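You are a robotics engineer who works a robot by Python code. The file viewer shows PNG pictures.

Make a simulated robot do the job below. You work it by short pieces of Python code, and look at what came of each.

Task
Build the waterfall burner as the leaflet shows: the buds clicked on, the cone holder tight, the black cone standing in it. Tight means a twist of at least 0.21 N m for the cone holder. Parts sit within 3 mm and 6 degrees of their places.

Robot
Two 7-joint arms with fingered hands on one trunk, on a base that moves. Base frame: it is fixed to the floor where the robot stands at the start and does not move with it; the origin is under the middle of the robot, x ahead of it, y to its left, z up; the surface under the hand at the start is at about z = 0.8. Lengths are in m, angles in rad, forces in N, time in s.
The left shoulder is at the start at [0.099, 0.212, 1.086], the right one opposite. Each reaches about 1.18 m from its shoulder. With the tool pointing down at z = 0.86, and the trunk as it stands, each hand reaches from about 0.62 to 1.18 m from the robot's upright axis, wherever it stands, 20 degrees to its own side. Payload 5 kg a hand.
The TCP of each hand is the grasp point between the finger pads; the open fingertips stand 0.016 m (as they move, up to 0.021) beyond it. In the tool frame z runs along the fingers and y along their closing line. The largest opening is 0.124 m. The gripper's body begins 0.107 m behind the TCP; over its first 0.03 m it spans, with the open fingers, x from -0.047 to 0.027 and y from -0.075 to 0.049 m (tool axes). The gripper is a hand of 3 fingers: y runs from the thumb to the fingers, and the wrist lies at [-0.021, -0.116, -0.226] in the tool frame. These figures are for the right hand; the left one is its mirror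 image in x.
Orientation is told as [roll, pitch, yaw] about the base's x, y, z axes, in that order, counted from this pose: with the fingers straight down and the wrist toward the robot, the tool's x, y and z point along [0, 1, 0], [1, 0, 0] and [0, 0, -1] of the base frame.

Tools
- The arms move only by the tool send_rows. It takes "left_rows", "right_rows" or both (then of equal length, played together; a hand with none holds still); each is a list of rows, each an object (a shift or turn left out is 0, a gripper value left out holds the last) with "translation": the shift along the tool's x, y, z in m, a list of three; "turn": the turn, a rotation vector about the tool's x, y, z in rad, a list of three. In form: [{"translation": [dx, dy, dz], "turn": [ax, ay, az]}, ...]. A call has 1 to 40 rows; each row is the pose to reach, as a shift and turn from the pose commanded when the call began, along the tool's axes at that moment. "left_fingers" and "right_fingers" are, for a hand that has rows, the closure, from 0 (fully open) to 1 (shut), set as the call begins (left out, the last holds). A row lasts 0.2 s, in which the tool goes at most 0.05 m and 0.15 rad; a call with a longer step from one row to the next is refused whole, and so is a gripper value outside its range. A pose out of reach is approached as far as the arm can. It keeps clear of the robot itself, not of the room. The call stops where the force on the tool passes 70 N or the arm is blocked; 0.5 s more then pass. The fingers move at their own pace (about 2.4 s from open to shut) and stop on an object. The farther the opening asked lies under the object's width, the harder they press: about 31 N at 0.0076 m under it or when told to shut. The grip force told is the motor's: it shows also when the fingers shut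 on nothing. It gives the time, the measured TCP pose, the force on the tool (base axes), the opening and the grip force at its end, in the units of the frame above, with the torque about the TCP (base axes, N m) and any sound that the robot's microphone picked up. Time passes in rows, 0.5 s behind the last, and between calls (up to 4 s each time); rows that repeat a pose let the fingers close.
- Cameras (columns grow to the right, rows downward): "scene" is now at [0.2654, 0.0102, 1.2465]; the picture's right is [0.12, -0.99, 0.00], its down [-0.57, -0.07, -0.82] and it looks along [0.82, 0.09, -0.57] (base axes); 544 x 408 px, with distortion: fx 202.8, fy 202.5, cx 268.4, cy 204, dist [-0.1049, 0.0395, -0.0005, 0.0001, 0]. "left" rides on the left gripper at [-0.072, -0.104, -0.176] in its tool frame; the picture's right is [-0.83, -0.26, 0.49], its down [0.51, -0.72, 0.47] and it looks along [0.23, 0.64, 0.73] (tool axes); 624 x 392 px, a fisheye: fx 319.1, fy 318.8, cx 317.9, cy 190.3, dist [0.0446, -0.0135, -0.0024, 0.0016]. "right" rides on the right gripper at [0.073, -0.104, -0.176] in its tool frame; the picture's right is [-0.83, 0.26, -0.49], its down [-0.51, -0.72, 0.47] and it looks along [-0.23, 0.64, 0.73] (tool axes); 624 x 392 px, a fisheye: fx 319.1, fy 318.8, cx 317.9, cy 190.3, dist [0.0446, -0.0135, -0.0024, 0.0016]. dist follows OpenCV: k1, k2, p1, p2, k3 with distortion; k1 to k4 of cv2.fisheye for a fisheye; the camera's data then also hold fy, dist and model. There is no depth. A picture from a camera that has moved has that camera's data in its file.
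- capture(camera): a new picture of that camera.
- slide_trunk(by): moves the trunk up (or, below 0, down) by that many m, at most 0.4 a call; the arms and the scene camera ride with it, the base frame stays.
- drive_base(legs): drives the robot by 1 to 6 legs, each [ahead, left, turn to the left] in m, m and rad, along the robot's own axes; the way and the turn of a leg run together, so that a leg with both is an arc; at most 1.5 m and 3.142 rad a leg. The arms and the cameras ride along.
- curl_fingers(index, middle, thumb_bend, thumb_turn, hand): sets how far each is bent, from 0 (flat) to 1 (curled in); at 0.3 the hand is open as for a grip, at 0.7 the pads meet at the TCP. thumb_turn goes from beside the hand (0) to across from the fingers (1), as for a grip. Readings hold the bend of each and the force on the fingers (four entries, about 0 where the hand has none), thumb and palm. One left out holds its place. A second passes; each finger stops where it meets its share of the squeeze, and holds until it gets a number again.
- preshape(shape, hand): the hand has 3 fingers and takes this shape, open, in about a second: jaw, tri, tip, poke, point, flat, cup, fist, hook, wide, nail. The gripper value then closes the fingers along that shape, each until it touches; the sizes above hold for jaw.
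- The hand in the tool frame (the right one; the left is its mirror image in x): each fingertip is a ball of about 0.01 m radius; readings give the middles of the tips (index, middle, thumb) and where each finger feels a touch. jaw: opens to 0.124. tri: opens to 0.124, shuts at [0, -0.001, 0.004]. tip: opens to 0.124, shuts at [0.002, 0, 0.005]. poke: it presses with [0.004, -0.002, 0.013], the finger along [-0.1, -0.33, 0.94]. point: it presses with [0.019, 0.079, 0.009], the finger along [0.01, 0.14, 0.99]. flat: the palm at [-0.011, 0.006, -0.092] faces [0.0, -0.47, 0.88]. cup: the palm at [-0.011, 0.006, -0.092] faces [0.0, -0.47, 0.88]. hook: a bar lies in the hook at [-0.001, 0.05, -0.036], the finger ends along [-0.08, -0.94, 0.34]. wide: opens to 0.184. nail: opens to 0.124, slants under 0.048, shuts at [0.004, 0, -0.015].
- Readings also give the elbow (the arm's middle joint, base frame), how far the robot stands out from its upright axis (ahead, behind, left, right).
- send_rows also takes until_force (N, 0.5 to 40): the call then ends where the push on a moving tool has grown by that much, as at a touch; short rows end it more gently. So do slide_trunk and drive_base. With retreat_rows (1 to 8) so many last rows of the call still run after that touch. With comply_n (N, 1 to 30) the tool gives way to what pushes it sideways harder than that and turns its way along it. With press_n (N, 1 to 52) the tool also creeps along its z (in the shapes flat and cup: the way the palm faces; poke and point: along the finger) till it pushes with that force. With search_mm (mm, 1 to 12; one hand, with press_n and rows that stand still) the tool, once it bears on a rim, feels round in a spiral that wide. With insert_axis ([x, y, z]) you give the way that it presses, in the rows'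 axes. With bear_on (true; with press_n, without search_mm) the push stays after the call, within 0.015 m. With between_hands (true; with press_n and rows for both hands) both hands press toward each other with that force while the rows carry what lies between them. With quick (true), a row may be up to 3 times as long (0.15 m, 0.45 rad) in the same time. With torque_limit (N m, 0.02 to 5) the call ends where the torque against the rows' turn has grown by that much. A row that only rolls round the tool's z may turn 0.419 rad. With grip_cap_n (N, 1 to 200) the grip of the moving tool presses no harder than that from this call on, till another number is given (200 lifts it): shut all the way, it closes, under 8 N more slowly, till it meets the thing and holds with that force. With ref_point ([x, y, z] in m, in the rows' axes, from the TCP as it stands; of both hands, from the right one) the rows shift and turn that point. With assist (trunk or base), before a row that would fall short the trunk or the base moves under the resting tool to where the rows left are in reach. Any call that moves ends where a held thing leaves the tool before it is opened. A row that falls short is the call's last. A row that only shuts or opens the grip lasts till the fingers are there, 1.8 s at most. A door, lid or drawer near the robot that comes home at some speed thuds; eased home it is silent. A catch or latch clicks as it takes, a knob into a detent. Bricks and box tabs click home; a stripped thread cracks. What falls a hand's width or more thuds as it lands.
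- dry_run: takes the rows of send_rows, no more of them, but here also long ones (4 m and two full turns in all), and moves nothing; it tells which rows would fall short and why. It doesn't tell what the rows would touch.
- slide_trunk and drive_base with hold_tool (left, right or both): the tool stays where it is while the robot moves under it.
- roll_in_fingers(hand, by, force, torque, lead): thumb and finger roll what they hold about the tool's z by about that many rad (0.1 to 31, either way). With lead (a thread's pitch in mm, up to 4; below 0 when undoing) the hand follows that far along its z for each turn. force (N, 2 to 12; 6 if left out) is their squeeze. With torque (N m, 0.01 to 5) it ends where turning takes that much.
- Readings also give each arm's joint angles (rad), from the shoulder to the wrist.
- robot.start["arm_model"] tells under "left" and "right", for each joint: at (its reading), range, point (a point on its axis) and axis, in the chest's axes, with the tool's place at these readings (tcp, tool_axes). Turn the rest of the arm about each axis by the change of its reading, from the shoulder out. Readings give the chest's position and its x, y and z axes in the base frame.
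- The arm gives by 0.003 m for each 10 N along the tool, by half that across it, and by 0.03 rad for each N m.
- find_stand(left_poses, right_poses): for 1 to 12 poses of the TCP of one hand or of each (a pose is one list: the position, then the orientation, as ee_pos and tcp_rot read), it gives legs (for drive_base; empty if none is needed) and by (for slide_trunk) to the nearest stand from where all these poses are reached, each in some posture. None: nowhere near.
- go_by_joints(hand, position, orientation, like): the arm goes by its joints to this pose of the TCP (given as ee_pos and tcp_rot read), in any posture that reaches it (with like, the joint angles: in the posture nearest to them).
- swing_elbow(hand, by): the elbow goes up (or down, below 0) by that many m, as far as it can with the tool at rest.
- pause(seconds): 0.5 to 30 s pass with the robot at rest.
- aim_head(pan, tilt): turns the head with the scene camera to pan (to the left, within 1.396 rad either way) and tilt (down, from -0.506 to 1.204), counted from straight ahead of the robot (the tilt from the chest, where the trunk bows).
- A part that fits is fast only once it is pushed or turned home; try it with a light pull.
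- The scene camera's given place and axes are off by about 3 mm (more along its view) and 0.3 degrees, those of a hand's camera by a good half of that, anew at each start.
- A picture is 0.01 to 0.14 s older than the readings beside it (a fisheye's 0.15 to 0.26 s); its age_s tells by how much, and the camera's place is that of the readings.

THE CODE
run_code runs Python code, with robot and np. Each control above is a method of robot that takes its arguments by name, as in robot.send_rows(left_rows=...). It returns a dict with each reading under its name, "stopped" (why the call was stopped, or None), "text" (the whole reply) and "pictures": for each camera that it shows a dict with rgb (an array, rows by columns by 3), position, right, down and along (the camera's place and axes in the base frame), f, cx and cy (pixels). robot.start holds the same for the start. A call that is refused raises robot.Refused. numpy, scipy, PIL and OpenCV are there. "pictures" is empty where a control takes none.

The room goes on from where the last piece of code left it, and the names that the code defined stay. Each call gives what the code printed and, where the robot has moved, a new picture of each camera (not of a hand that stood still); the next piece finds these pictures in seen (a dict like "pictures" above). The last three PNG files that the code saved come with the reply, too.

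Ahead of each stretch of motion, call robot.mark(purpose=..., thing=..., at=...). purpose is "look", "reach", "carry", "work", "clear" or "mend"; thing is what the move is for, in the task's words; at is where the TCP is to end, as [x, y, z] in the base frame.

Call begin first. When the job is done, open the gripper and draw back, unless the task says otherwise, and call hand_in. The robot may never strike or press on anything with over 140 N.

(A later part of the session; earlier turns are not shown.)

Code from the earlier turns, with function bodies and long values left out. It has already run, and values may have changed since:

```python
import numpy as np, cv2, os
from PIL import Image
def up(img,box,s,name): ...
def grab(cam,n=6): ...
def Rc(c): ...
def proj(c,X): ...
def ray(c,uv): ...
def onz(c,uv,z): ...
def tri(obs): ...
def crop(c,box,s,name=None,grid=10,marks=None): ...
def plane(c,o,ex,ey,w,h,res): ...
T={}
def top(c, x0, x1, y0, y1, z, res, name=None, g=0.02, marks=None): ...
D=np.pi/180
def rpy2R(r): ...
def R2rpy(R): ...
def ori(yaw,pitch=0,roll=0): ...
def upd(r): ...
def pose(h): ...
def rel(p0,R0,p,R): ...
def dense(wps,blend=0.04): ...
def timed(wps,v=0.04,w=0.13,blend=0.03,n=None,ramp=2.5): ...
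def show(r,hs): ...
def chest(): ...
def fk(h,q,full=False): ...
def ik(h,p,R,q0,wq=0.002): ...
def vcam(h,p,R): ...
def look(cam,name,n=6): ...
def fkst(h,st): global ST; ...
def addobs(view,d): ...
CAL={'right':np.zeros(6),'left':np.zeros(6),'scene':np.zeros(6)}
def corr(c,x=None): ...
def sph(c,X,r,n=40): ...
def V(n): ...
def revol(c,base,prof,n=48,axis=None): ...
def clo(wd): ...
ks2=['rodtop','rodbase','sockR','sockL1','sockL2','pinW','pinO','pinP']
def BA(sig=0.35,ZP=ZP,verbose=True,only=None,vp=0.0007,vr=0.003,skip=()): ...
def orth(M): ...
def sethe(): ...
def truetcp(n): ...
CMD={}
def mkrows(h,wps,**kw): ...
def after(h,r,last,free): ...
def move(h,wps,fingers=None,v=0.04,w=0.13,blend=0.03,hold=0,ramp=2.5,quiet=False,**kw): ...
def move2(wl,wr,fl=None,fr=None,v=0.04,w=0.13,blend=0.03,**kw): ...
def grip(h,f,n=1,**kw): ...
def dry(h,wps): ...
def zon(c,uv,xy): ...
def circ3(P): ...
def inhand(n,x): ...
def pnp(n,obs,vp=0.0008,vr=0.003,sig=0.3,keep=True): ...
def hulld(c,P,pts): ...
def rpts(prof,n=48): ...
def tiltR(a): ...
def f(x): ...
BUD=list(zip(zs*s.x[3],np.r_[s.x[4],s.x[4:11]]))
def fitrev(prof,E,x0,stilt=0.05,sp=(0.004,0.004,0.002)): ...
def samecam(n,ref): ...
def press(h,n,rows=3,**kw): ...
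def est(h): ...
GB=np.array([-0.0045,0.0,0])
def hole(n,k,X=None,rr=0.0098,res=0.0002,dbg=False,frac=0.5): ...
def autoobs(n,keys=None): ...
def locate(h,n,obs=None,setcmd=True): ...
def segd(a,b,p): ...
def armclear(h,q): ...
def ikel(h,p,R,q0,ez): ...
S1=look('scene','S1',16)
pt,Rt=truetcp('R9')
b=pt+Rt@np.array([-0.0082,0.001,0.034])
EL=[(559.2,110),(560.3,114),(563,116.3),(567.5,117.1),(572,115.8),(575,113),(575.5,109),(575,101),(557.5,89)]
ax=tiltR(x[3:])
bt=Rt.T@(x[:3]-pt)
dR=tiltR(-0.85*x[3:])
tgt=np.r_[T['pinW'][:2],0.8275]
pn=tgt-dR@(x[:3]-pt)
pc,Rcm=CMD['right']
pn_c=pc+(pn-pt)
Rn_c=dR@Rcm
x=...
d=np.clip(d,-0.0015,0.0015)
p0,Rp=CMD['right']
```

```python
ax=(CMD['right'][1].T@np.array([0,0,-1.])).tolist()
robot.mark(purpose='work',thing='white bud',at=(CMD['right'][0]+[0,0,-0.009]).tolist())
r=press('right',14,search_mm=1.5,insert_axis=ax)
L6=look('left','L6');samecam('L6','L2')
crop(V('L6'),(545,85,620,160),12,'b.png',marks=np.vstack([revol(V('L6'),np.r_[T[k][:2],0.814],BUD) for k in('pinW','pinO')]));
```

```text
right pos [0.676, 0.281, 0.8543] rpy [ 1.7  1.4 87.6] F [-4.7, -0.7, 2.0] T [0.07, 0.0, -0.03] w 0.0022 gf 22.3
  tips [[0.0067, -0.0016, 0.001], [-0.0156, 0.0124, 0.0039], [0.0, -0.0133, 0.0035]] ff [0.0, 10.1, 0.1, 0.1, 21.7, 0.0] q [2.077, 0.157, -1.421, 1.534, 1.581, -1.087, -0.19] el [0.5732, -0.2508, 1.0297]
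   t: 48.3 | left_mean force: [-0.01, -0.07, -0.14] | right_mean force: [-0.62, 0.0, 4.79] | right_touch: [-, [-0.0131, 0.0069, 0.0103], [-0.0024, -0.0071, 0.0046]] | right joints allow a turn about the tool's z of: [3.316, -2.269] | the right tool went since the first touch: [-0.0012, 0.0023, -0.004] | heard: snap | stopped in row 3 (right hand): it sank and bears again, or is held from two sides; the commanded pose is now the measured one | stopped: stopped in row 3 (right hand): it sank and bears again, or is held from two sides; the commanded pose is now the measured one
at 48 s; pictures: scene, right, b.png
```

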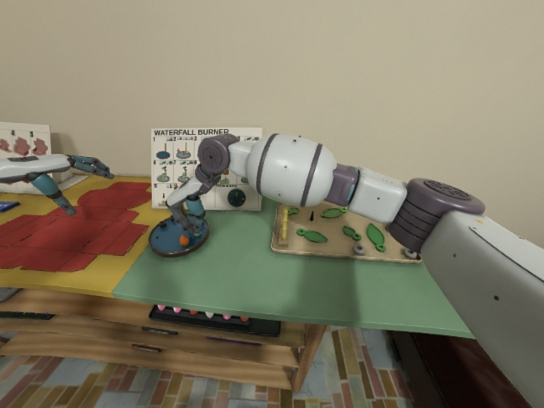

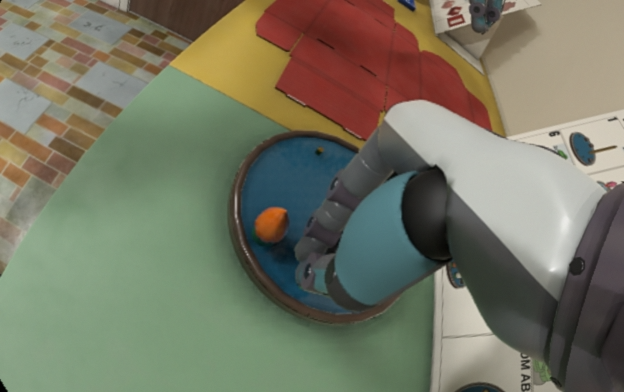

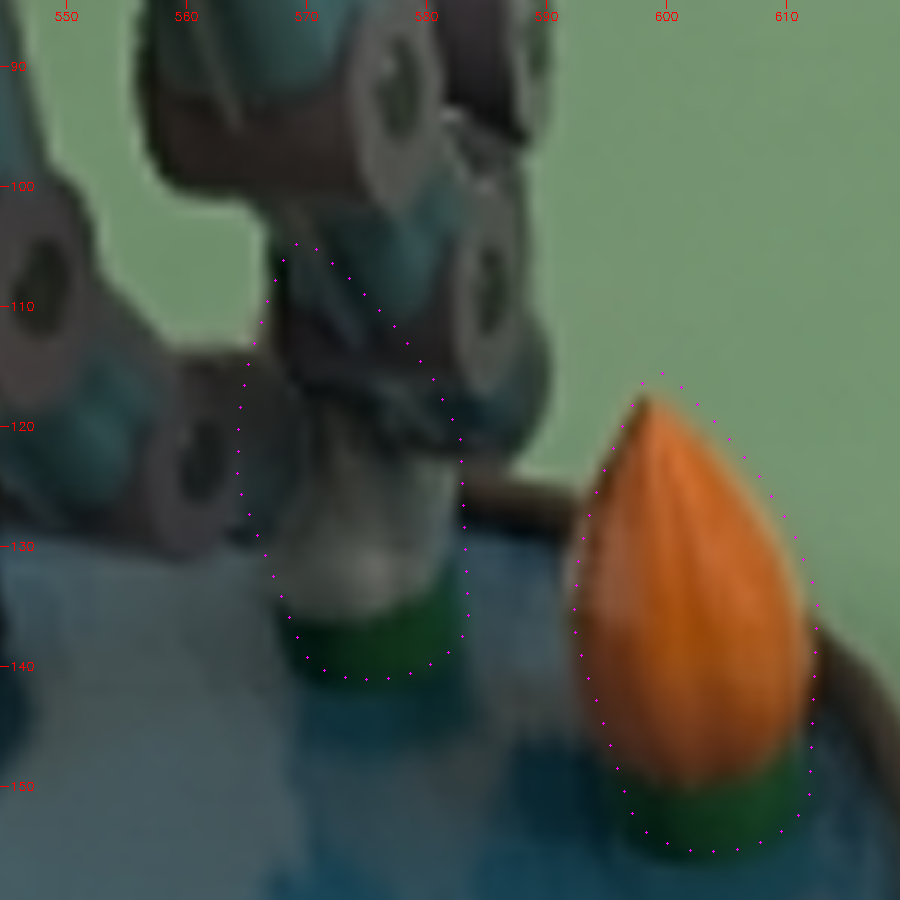

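```python
CMD['right']=est('right');p0,Rp=CMD['right']
r=move('right',[(p0+[0,0,0.003],Rp)],v=0.002,hold=1)
L6=look('left','L6',4);samecam('L6','L2')
im1=crop(V('L6'),(545,85,620,160),10,marks=np.vstack([revol(V('L6'),np.r_[T[k][:2],0.814],BUD) for k in('pinW','pinO')]))
robot.mark(purpose='clear',thing='white bud',at=[p0[0],p0[1],0.95])
r=grip('right',clo(0.042))
CMD['right']=est('right');p0,Rp=CMD['right']
bp=np.r_[0.8497,-0.3127,0.8018]
Rg=ori(5);ph=np.r_[bp[:2],0.868]-Rg@GB
robot.mark(purpose='reach',thing='pink bud',at=ph.tolist())
wps=[(np.r_[p0[0],p0[1]-0.004,0.95],ori(88)),(np.array([0.69,0.13,0.985]),ori(72)),(np.array([0.79,-0.14,0.985]),ori(27)),(np.r_[ph[:2],0.92],Rg),(ph,Rg)]
r=move('right',wps,blend=0.035)
locate('right','R11')
L7=look('left','L7',8);samecam('L7','L2')
im2=crop(V('L7'),(545,85,620,160),10,marks=np.vstack([revol(V('L7'),np.r_[T[k][:2],0.814],BUD) for k in('pinW','pinO')]))
Image.fromarray(np.hstack([im1,im2])).save('a.png')
crop(V('R11'),(260,220,370,330),6,'b.png',marks=revol(V('R11'),bp,BUD));
```

```text
right pos [0.6763, 0.2811, 0.8547] rpy [ 1.8  1.4 87.9] F [-5.1, -0.5, -1.3] T [0.01, 0.02, 0.01] w 0.002 gf 22.0
  tips [[0.0067, -0.0016, 0.001], [-0.0155, 0.0122, 0.0052], [0.0, -0.0133, 0.0035]] ff [0.0, 8.5, 0.0, 0.1, 19.6, 0.1] q [2.077, 0.157, -1.419, 1.532, 1.583, -1.091, -0.19] el [0.5743, -0.2502, 1.0325]
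   t: 49.4 | right_touch: [-, [-0.0132, 0.006, 0.009], [-0.0017, -0.0064, 0.0049]] | right joints allow a turn about the tool's z of: [3.316, -2.269] | stopped: None
   cmd [0.6766 0.2814 0.8576]
right pos [0.6763, 0.281, 0.8548] rpy [ 1.7  1.4 87.7] F [-0.1, 1.0, -0.2] T [-0.02, -0.02, 0.0] w 0.0421 gf 0.0
  tips [[0.0075, 0.0293, 0.0051], [-0.016, 0.0307, 0.0056], [0.0005, -0.0316, 0.0036]] ff [0.0, 0.0, 0.1, 0.0, 0.0, 0.0] q [2.077, 0.157, -1.419, 1.534, 1.58, -1.091, -0.188] el [0.5743, -0.2502, 1.0325]
   t: 51.6 | left_mean force: [0.03, 0.04, 0.03] | right_mean force: [-1.02, 0.03, -0.06] | right joints allow a turn about the tool's z of: [3.316, -2.269] | stopped: None
right pos [0.8515, -0.3088, 0.8671] rpy [0.1 0.5 5.5] F [-0.1, -0.3, -0.9] T [0.01, 0.01, 0.05] w 0.0423 gf 0.1
  tips [[0.0075, 0.0293, 0.0051], [-0.016, 0.0307, 0.0056], [0.0005, -0.0316, 0.0036]] ff [0.1, 0.0, 0.0, 0.0, 0.0, 0.0] q [2.105, 1.011, -1.429, 1.723, 1.138, -1.122, 0.689] el [0.3809, -0.5966, 1.0657]
   t: 56.3 | right joints allow a turn about the tool's z of: [2.618, -3.142] | stopped: None
   cmd [ 0.8493 -0.3082  0.868 ]
['l2', 'l4', 'l5', 'l6', 'st1', 'st2', 'st3']
R11 dx [-0.39  0.74 -1.21] [0.12 0.09 0.14] res [-0.   0.2  0.3  0.1 -0.2  0.1 -0.1  0.2  0.2  0.1  0.1 -0.2 -0.3 -0.4]
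true [ 0.8517 -0.3076  0.867 ] [0.11 0.4  5.41] est [ 0.8522 -0.3082  0.8664] [-0.01  0.37  5.47] cmd [ 0.8493 -0.3082  0.868 ] [0. 0. 5.]
at 56 s; pictures: scene, right, a.png, b.png
```

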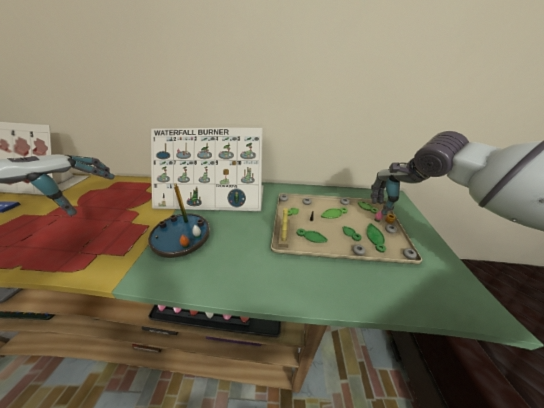

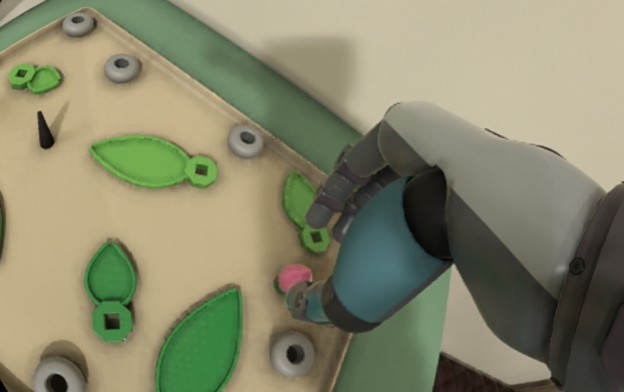

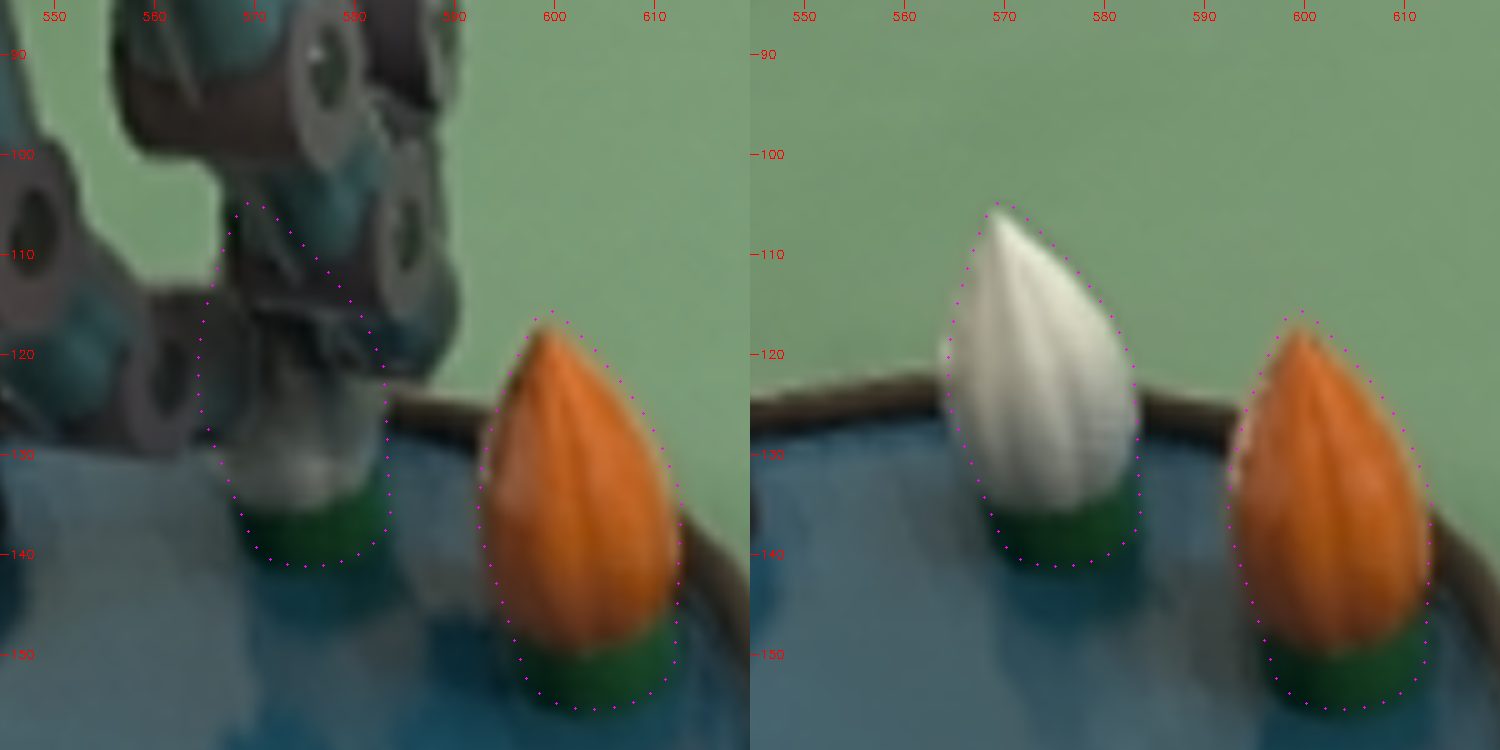

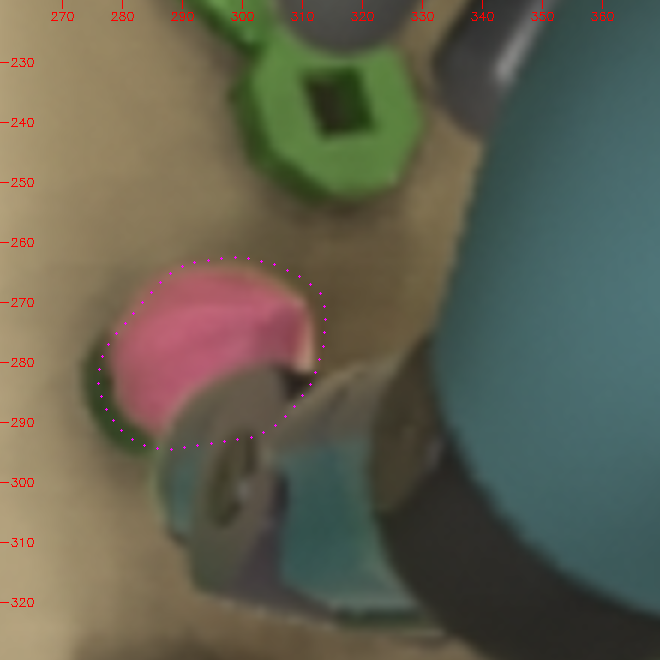

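```python
x=fitrev(BUD,{'R11':[(273.3,282),(275,290),(280,294.5),(278,275),(285,267),(295,263.7),(304,265.3),(311,271),(312,279)]},bp,stilt=0.001,sp=(.003,.003,.0003))
bp=x[:3];GB=np.array([-0.004,0.0,0])
pg=np.r_[bp[:2],0.826]-Rg@GB
robot.mark(purpose='reach',thing='pink bud',at=pg.tolist())
r=move('right',[(np.r_[pg[:2],0.85],Rg),(pg,Rg)],v=0.015,blend=0.005)
locate('right','R12',setcmd=False)
r=grip('right',1.0,grip_cap_n=15)
```

```text
fit [ 0.8475 -0.3115  0.8019] tilt [0. 0.] sd mm [0.19 0.14 0.29] res [ 0.6  0.4 -0.  -0.  -0.   0.2  0.1  0.   0.8]
right pos [0.8503, -0.3065, 0.8271] rpy [ 0.1 -0.1  5. ] F [0.7, 0.1, -0.8] T [-0.03, -0.02, 0.01] w 0.0423 gf 0.0
  tips [[0.0075, 0.0293, 0.0051], [-0.016, 0.0307, 0.0056], [0.0005, -0.0316, 0.0036]] ff [0.1, 0.0, 0.0, 0.0, 0.0, 0.0] q [2.047, 1.016, -1.435, 1.735, 1.077, -1.077, 0.731] el [0.3769, -0.6016, 1.0474]
   t: 57.8 | right joints allow a turn about the tool's z of: [2.793, -3.316] | stopped: None
   cmd [ 0.8471 -0.3075  0.826 ]
['l2', 'l5', 'st2', 'st3', 'st4']
R12 dx [-0.8  -0.21 -0.42] [0.11 0.2  0.12] res [-0.1  0.3 -0.1 -0.3  0.2 -0.1 -0.6 -0.1  0.4  0.1]
true [ 0.8489 -0.307   0.8276] [0.07 0.06 4.95] est [ 0.8502 -0.3068  0.8271] [ 0.02 -0.11  4.88] cmd [ 0.8471 -0.3075  0.826 ] [0. 0. 5.]
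right pos [0.8501, -0.3064, 0.8268] rpy [ 0.1 -0.1  5. ] F [-0.8, -0.2, 1.3] T [0.01, 0.0, -0.01] w 0.0131 gf 10.4
  tips [[0.0086, 0.0105, 0.0044], [-0.0149, 0.0175, 0.0052], [0.0001, -0.0189, 0.0038]] ff [4.9, 5.7, 0.0, 0.0, 9.5, 0.0] q [2.046, 1.016, -1.435, 1.735, 1.075, -1.077, 0.731] el [0.3769, -0.6016, 1.0474]
   t: 59.7 | left_mean force: [0.16, 0.1, 0.12] | right_mean force: [0.12, -0.15, 0.37] | right_touch: [[0.0026, 0.0059, 0.0029], [-0.0134, 0.01, 0.0035], [-0.003, -0.0118, 0.0029]] | right joints allow a turn about the tool's z of: [2.793, -3.316] | stopped: None
at 60 s; pictures: scene, right
```

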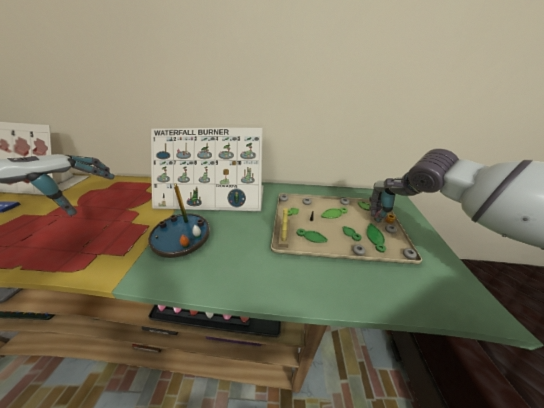

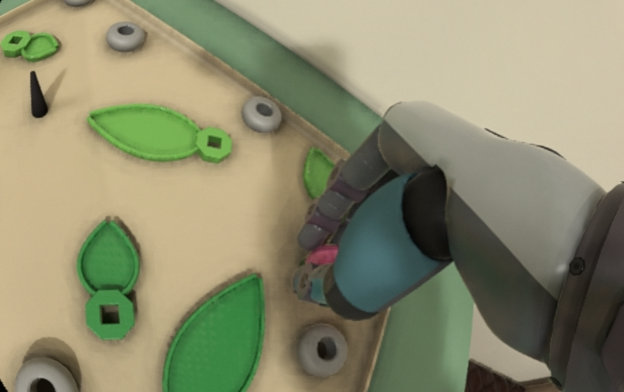

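```python
inh=np.array([-0.007,-0.0005,0.0255])
Rp=ori(55);ph=np.r_[T['pinP'][:2],0.846]-Rp@inh
robot.mark(purpose='carry',thing='pink bud',at=ph.tolist())
p0=CMD['right'][0]
wps=[(np.r_[p0[:2],0.91],Rg),(np.array([0.78,-0.15,0.995]),ori(20)),(np.array([0.66,0.16,0.995]),ori(48)),(np.r_[ph[0]-0.003,ph[1]-0.01,0.95],Rp),(ph,Rp)]
r=move('right',wps,blend=0.04)
R13=look('right','R13');L8=look('left','L8');samecam('L8','L2')
pe,Re=est('right');b=pe+Re@inh
crop(V('R13'),(230,180,350,392),5,'a.png',marks=np.vstack([revol(V('R13'),b,BUD)]+[proj(V('R13'),T[k]) for k in ks2]))
crop(V('L8'),(490,110,590,230),10,'b.png',marks=np.vstack([revol(V('L8'),b,BUD)]+[proj(V('L8'),T[k]) for k in ks2]));
```

```text
right pos [0.6598, 0.4081, 0.8716] rpy [ 0.2 -0.1 54.6] F [0.1, 0.7, 0.2] T [-0.01, -0.02, -0.01] w 0.0116 gf 10.5
  tips [[0.008, 0.0099, 0.0045], [-0.0156, 0.0175, 0.0048], [0.0008, -0.0187, 0.0024]] ff [4.4, 7.4, 0.0, 0.0, 9.2, 0.0] q [2.227, -0.077, -1.569, 1.494, 1.183, -1.058, 0.726] el [0.5746, -0.1402, 1.0941]
   t: 65.5 | right_touch: [[0.0018, 0.0072, 0.0037], [-0.0133, 0.0111, 0.0038], [-0.0028, -0.0117, 0.0036]] | right joints allow a turn about the tool's z of: [1.396, -1.745] | stopped: None
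   cmd [0.6547 0.4068 0.8715]
at 65 s; pictures: scene, right, a.png, b.png
```

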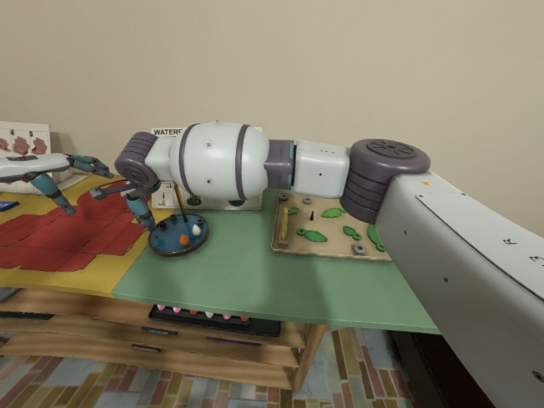

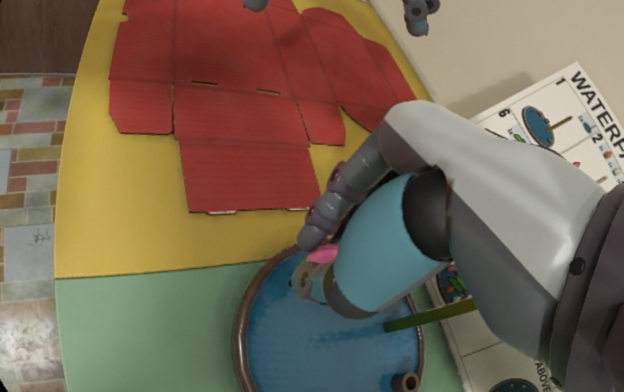

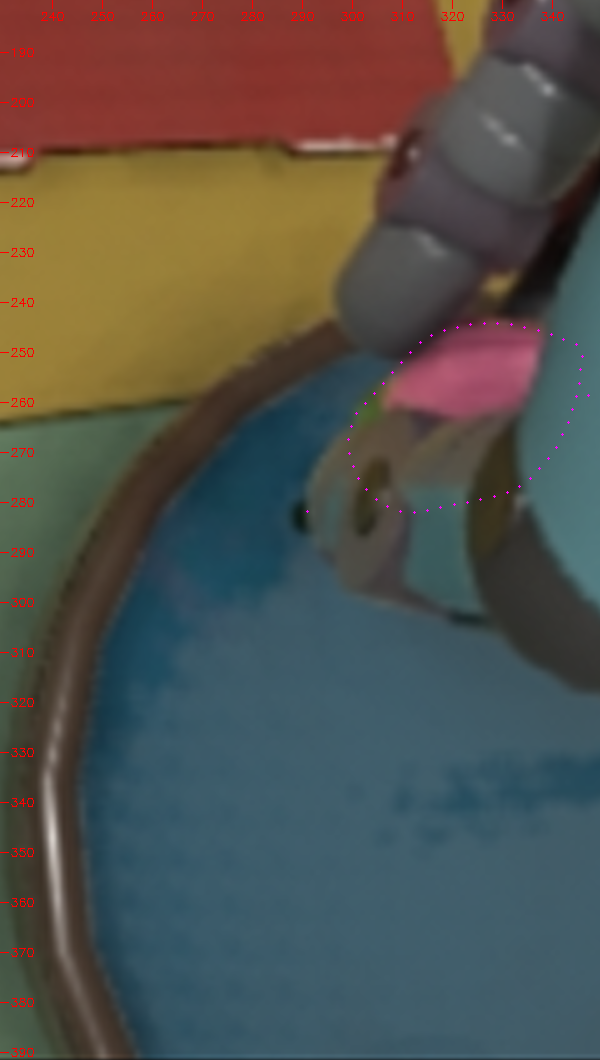

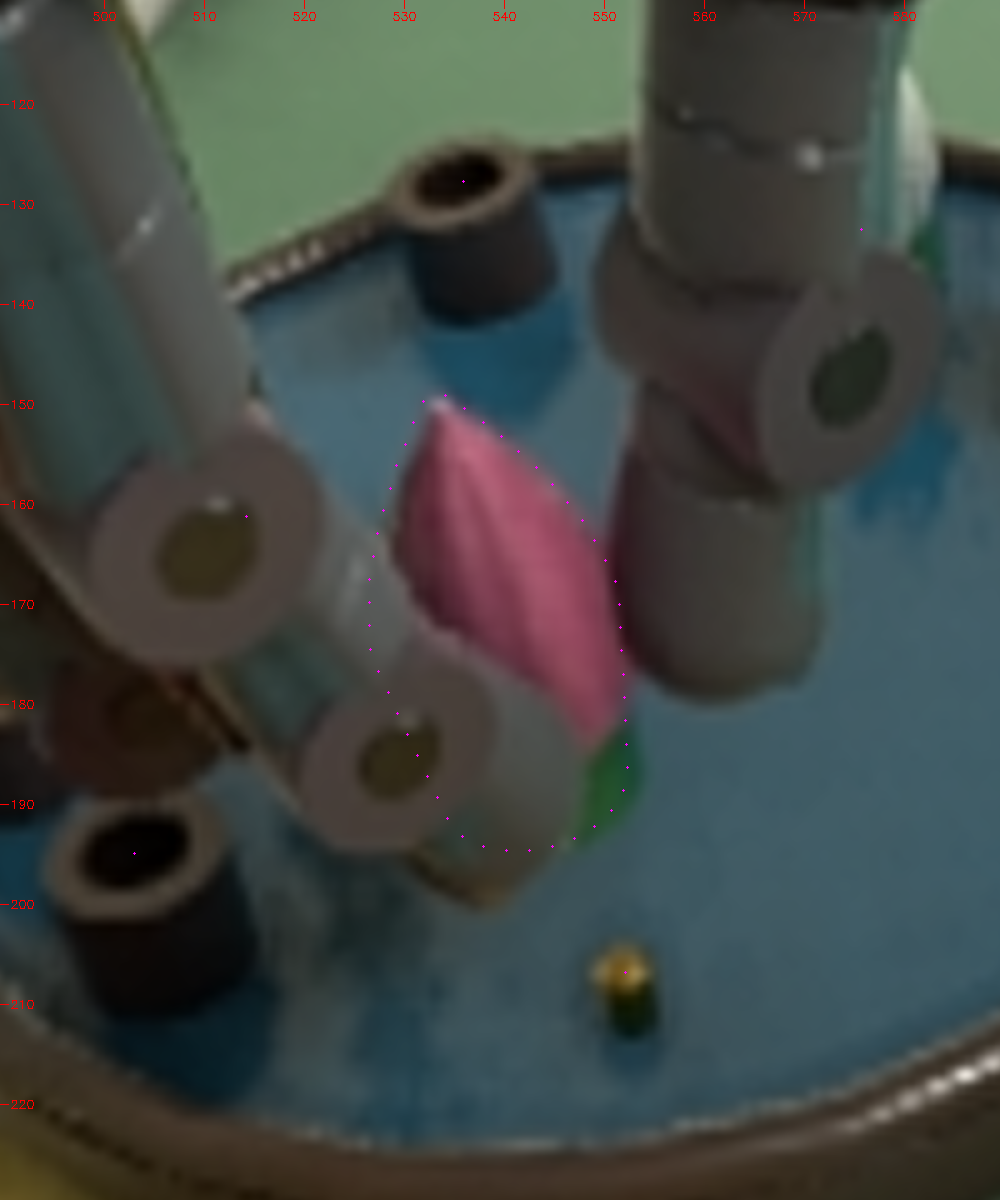

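```python
crop(V('R13'),(360,290,480,392),9,'a.png',marks=np.vstack([proj(V('R13'),T[k]) for k in ks2]))
x=fitrev(BUD,{'R13':[(325,244.3),(335,246),(301,262),(310,252)],'L8':[(533.5,149.3),(540,153.5),(546,160),(550,167),(552.8,176),(553.7,186),(552,191.5),(548,194.3),(529,165),(530,157)]},b)
print(T['pinP'])
```

```text
fit [0.6639 0.404  0.8452] tilt [-0.6  0.8] sd mm [0.22 0.22 0.18] res [ 0.7  0.1 -0.5 -0.5  0.7  0.2 -0.4 -1.1  0.1  0.4  0.4  0.2 -1.1 -0.1]
[0.66010598 0.40237607 0.8203984 ]
at 65 s; pictures: a.png
```

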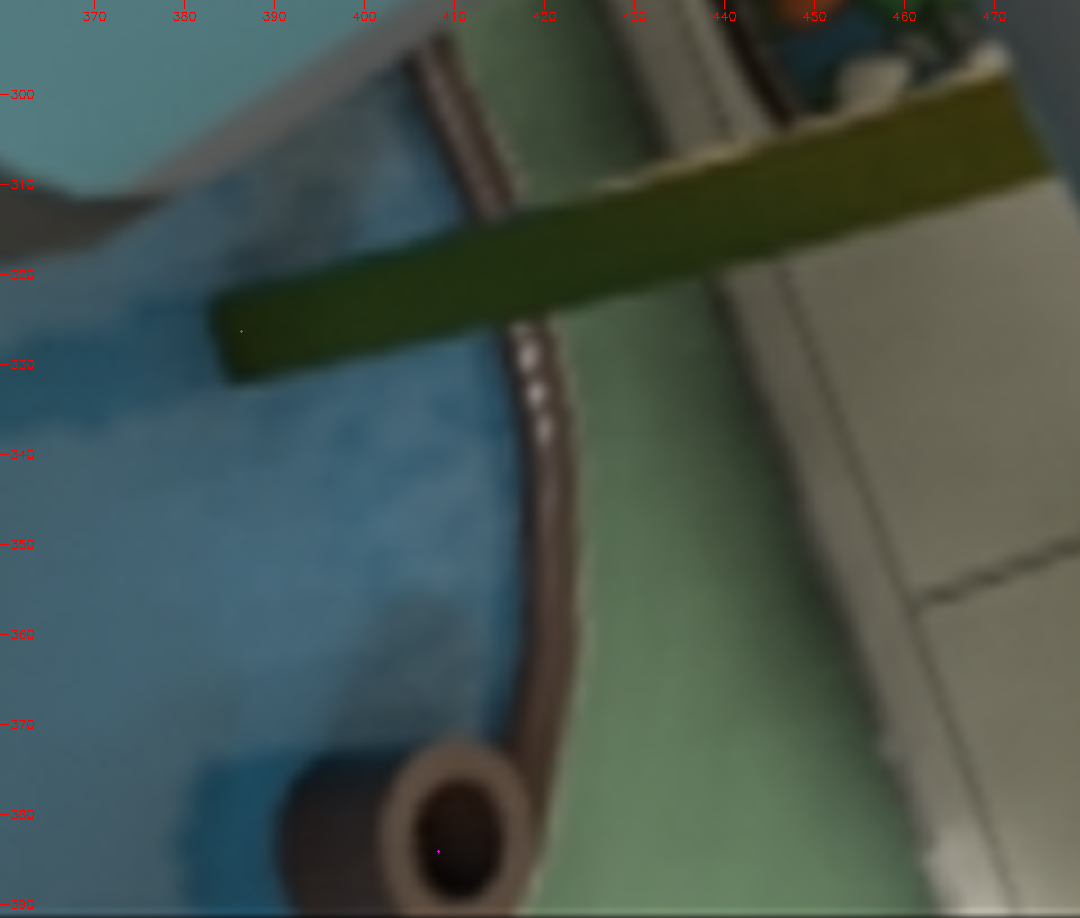

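```python
pnp('R13',{'sockR':(410.5,382.5),'rodbase':(387.8,326)},keep=False,sig=0.5)
x=fitrev(BUD,{'R13':[(325,244.3),(335,246),(301,262),(310,252)],'L8':[(533.5,149.3),(540,153.5),(546,160),(550,167),(552.8,176),(553.7,186),(552,191.5),(548,194.3),(529,165),(530,157)]},b,stilt=0.03)
d=np.r_[T['pinP'][:2]-x[:2],0];print(d)
p0,Rp=CMD['right'];dz=x[2]-0.8225
robot.mark(purpose='carry',thing='pink bud',at=(p0+d+[0,0,-dz-0.008]).tolist())
r=move('right',[(p0+d+[0,0,-0.008],Rp),(p0+d+[0,0,-dz+0.004],Rp)],v=0.008,blend=0.003,ramp=1.5)
L9=look('left','L9');samecam('L9','L2')
crop(V('L9'),(510,150,590,230),12,'b.png',marks=revol(V('L9'),np.r_[T['pinP'][:2],0.8265],BUD));
```

```text
R13 dx [-0.76  0.26 -0.2 ] [ 0.06  0.11 -0.16] res [-0.4  0.6  0.2 -0.5]
fit [0.6637 0.4046 0.8448] tilt [1.3 1.3] sd mm [0.21 0.24 0.19] res [ 0.4 -0.4 -0.3  0.2  0.6  0.1 -0.4 -1.   0.1  0.4  0.  -0.3 -0.9  0.1]
[-0.00356702 -0.00222269  0.        ]
right pos [0.6552, 0.4055, 0.8527] rpy [ 0.2 -0.1 54.6] F [0.3, -0.2, 0.4] T [0.02, 0.02, 0.02] w 0.0116 gf 10.8
  tips [[0.008, 0.0099, 0.0045], [-0.0156, 0.0175, 0.0048], [0.0008, -0.0187, 0.0024]] ff [4.4, 7.4, 0.0, 0.1, 9.5, 0.0] q [2.204, -0.07, -1.583, 1.511, 1.152, -1.049, 0.744] el [0.5749, -0.1443, 1.0832]
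   t: 66.6 | right_touch: [[0.002, 0.0069, 0.0043], [-0.0129, 0.0111, 0.0042], [-0.0025, -0.0109, 0.0031]] | right joints allow a turn about the tool's z of: [1.396, -1.745] | stopped: None
   cmd [0.6511 0.4046 0.8532]
at 67 s; pictures: scene, right, b.png
```

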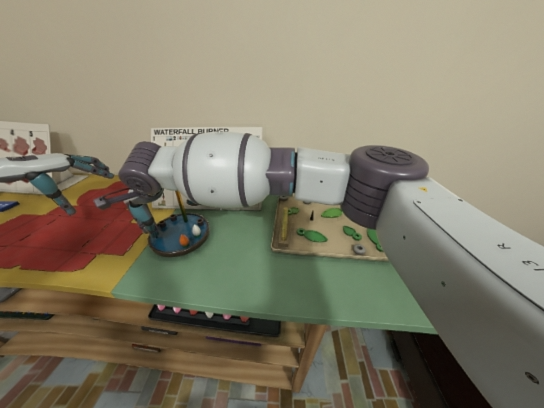

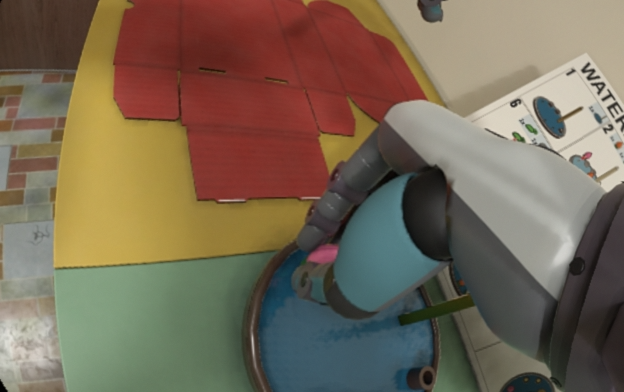

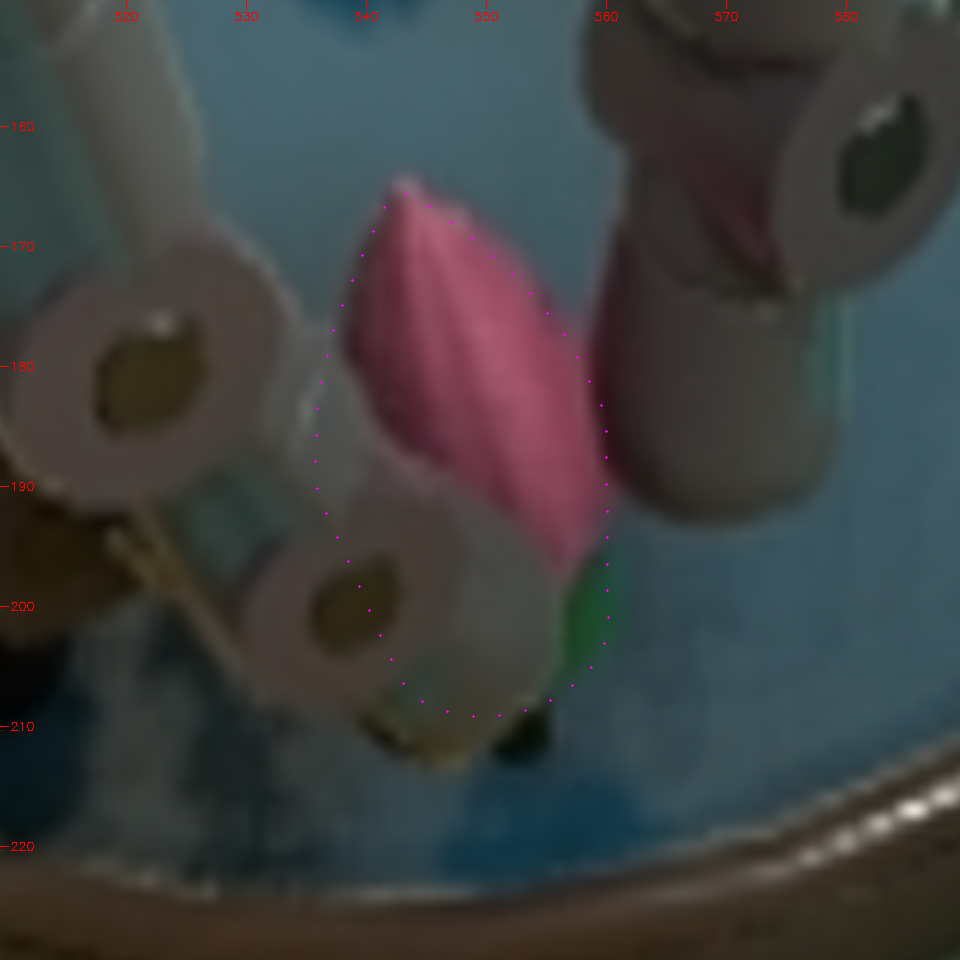

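```python
p0,Rp=CMD['right'];d=np.array([0.0007,0.0005,0])
robot.mark(purpose='work',thing='pink bud',at=(est('right')[0]+[0,0,-0.012]).tolist())
r=move('right',[(p0+d+[0,0,-0.002],Rp),(p0+d+[0,0,-0.012],Rp)],v=0.002,blend=0.001,ramp=1,until_force=2.5)
r=press('right',14,search_mm=1.5)
L9=look('left','L9');samecam('L9','L2')
crop(V('L9'),(510,150,590,230),12,'b.png',marks=revol(V('L9'),np.r_[T['pinP'][:2],0.8138],BUD));
```

```text
right pos [0.6565, 0.4072, 0.8416] rpy [ 0.2 -0.1 54.6] F [-0.8, 1.3, 1.1] T [0.03, 0.02, -0.03] w 0.0116 gf 10.3
  tips [[0.008, 0.0099, 0.0045], [-0.0156, 0.0175, 0.0048], [0.0008, -0.0187, 0.0024]] ff [4.9, 7.7, 0.1, 0.1, 9.9, 0.0] q [2.196, -0.07, -1.602, 1.506, 1.143, -1.031, 0.749] el [0.5745, -0.1424, 1.0796]
   t: 68.7 | right_touch: [[0.0015, 0.0058, 0.0041], [-0.013, 0.0095, 0.0024], [-0.0027, -0.0115, 0.0032]] | right joints allow a turn about the tool's z of: [1.396, -1.745] | stopped: None
   cmd [0.6518 0.4051 0.8412]
right pos [0.6554, 0.4078, 0.8363] rpy [-0.9 -0.2 54.5] F [-2.3, -0.9, 3.3] T [-0.03, 0.02, -0.02] w 0.0127 gf 15.3
  tips [[0.0082, 0.009, 0.0034], [-0.0158, 0.0162, 0.004], [0.0009, -0.0187, 0.003]] ff [7.3, 10.4, 0.0, 0.0, 13.9, 0.0] q [2.192, -0.077, -1.607, 1.51, 1.117, -1.04, 0.761] el [0.573, -0.1378, 1.0816]
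   t: 70.6 | left_mean force: [0.02, -0.02, 0.05] | right_mean force: [-1.5, 0.37, 6.58] | right_touch: [[0.0024, 0.0055, 0.0032], [-0.0123, 0.0099, 0.0031], [-0.0034, -0.012, 0.0021]] | right joints allow a turn about the tool's z of: [1.396, -1.745] | the right tool went since the first touch: [-0.0008, 0.0004, -0.0021] | heard: snap | stopped in row 3 (right hand): it sank and bears again, or is held from two sides; the commanded pose is now the measured one | stopped: stopped in row 3 (right hand): it sank and bears again, or is held from two sides; the commanded pose is now the measured one
at 71 s; pictures: scene, right, b.png
```

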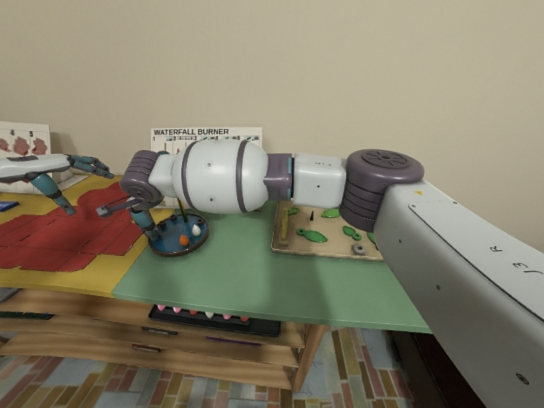

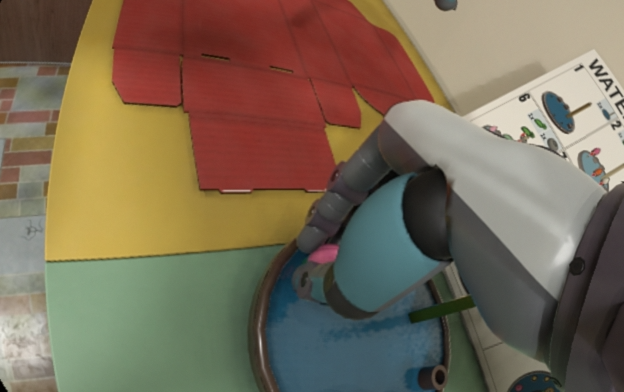

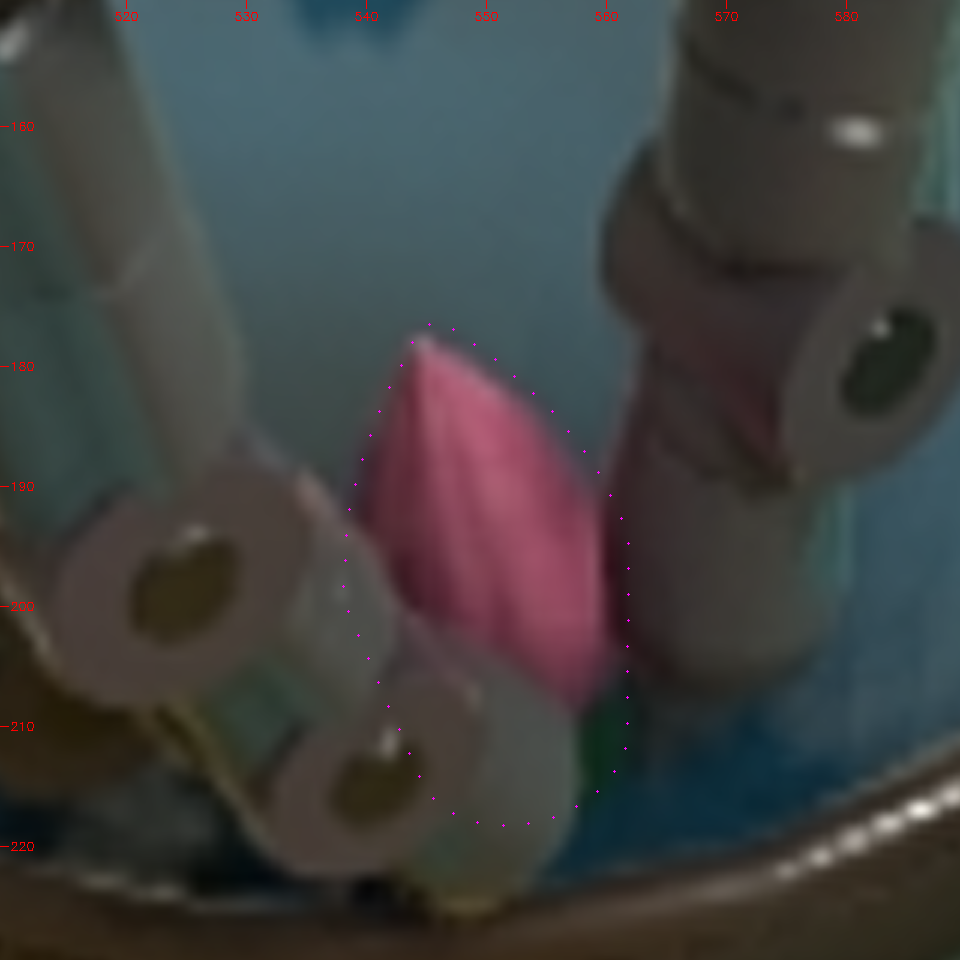

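```python
CMD['right']=est('right');p0,Rp=CMD['right']
r=move('right',[(p0+[0,0,0.004],Rp)],v=0.002,hold=1)
robot.mark(purpose='clear',thing='pink bud',at=[p0[0],p0[1],0.95])
r=grip('right',clo(0.036))
CMD['right']=est('right')
names=BA(verbose=False);print({k:T[k].round(4).tolist() for k in names});print(CAL)
ims=[top(V(n),0.655,0.735,-0.395,-0.315,0.8158,0.00016,g=0.01) for n in('R1','R2','R3')]
ims2=[top(V(n),0.905,0.985,-0.015,0.065,0.8158,0.00016,g=0.01) for n in('R0','R7','L0')]
Image.fromarray(np.vstack([np.hstack([i[:499,:499] for i in ims]),np.hstack([i[:499,:499] for i in ims2])])).save('a.png')
```

```text
right pos [0.6572, 0.4076, 0.8374] rpy [-0.9 -0.2 54.5] F [-1.4, 0.8, -5.9] T [0.03, 0.03, -0.06] w 0.0121 gf 14.8
  tips [[0.0082, 0.009, 0.0034], [-0.0163, 0.0166, 0.0039], [0.0013, -0.0197, 0.0031]] ff [7.0, 10.8, 0.1, 0.1, 13.3, 0.0] q [2.192, -0.077, -1.604, 1.508, 1.121, -1.042, 0.757] el [0.573, -0.1378, 1.0816]
   t: 71.9 | right_touch: [[0.0014, 0.0056, 0.0028], [-0.0129, 0.0107, 0.0023], [-0.0029, -0.0108, 0.0016]] | right joints allow a turn about the tool's z of: [1.396, -1.745] | stopped: None
   cmd [0.6559 0.4072 0.841 ]
right pos [0.6574, 0.4077, 0.837] rpy [-1.1 -0.2 54.6] F [-0.2, -0.1, 0.4] T [-0.02, 0.03, -0.04] w 0.0367 gf 0.0
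  tips [[0.0097, 0.0278, 0.0035], [-0.015, 0.028, 0.0051], [0.0001, -0.0286, 0.0032]] ff [0.0, 0.1, 0.0, 0.1, 0.0, 0.1] q [2.19, -0.077, -1.604, 1.506, 1.119, -1.04, 0.756] el [0.5743, -0.1383, 1.0769]
   t: 74.2 | left_mean force: [0.18, -0.06, 0.15] | right_mean force: [-0.44, -0.04, -0.62] | right joints allow a turn about the tool's z of: [1.396, -1.745] | stopped: None
{'rodtop': [0.7448, 0.3423, 0.9616], 'rodbase': [0.7465, 0.3435, 0.8165], 'sockR': [0.7393, 0.2877, 0.8296], 'sockL1': [0.7518, 0.3912, 0.8296], 'sockL2': [0.7153, 0.412, 0.8295], 'pinW': [0.6869, 0.277, 0.82], 'pinO': [0.6417, 0.296, 0.82], 'pinP': [0.6608, 0.4022, 0.8201], 'leafBR': [0.8564, 0.104, 0.801], 'st1': [0.9423, 0.0265, 0.8157], 'st2': [0.9296, -0.0646, 0.8157], 'st3': [0.9466, -0.2132, 0.8157], 'st4': [0.7969, -0.3405, 0.8156], 'st5': [0.6911, -0.208, 0.8156], 'l2': [0.8905, -0.1999, 0.81], 'l4': [0.9017, -0.3178, 0.81], 'l3': [0.752, -0.04, 0.8101], 'l5': [0.7487, -0.2156, 0.8101], 'l1': [0.7077, -0.279, 0.81], 'holder': [0.8501, -0.3572, 0.8216], 'conebase': [0.8242, -0.0774, 0.8026], 'caneS': [0.7824, 0.0132, 0.8685], 'l6': [0.8524, 0.0038, 0.81], 'conetip': [0.8244, -0.0773, 0.8417], 'wtip': [0.8503, -0.274, 0.8452], 'ptip': [0.8516, -0.3128, 0.8435], 'hS': [0.7824, 0.0128, 0.817], 'hM': [0.7422, 0.0133, 0.8174], 'hL': [0.7015, 0.0124, 0.8178], 'rackc': [0.686, -0.0006, 0.8014], 'rackct': [0.6871, -0.0001, 0.8132], 'st6': [0.6919, -0.3562, 0.8157]}
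{'right': array([-0.00047711,  0.00068816, -0.00150625,  0.00110703,  0.00067248,
        0.00178312]), 'left': array([-0.00025299, -0.00030186,  0.0016573 , -0.00019438,  0.00259843,
        0.00117885]), 'scene': array([ 0.00269097, -0.00019619, -0.00269977,  0.0014179 ,  0.00056469,
        0.00201113])}
at 74 s; pictures: scene, right, a.png
```

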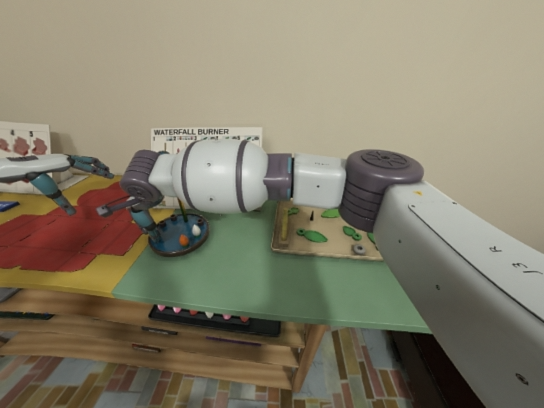

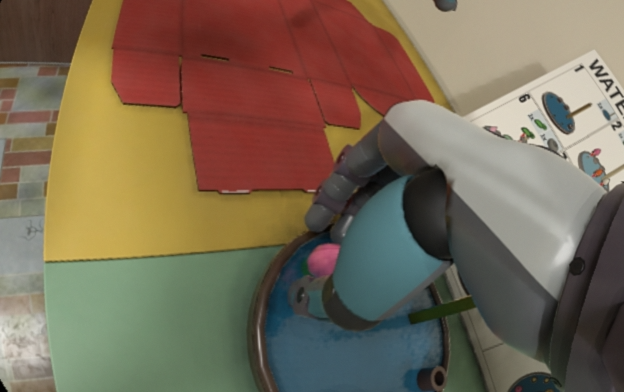

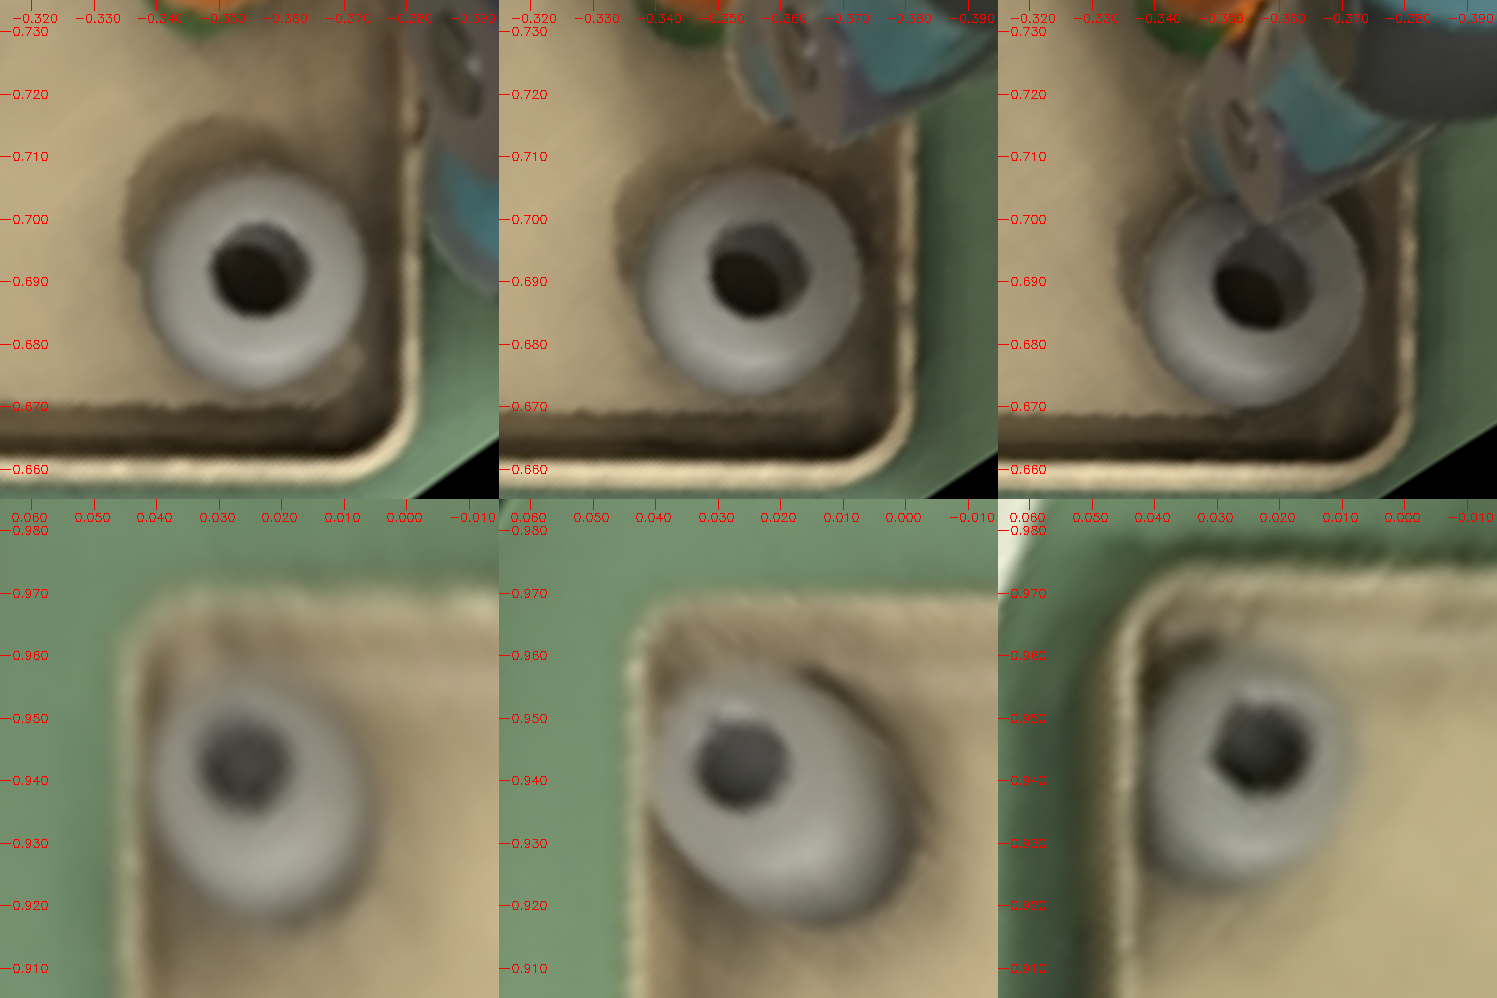

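```python
sethe()
L10=look('left','L10',8);samecam('L10','L2')
pe,Re=est('right')
M=[proj(V('L10'),pe+Re@np.array([x,y,-z])) for z in np.arange(0,0.151,0.01) for x,y in((-0.004,0),)]
crop(V('L10'),(400,0,624,240),5,'a.png',marks=np.array(M),grid=20)
S2=look('scene','S2',8);S2['dx']=np.zeros(6)
M=[proj(V('S2'),pe+Re@np.array([-0.004,0,-z])) for z in np.arange(0,0.151,0.01)]
crop(V('S2'),(80,120,220,260),7,'b.png',marks=np.array(M),grid=20);
```

```text
at 74 s; pictures: a.png, b.png
```

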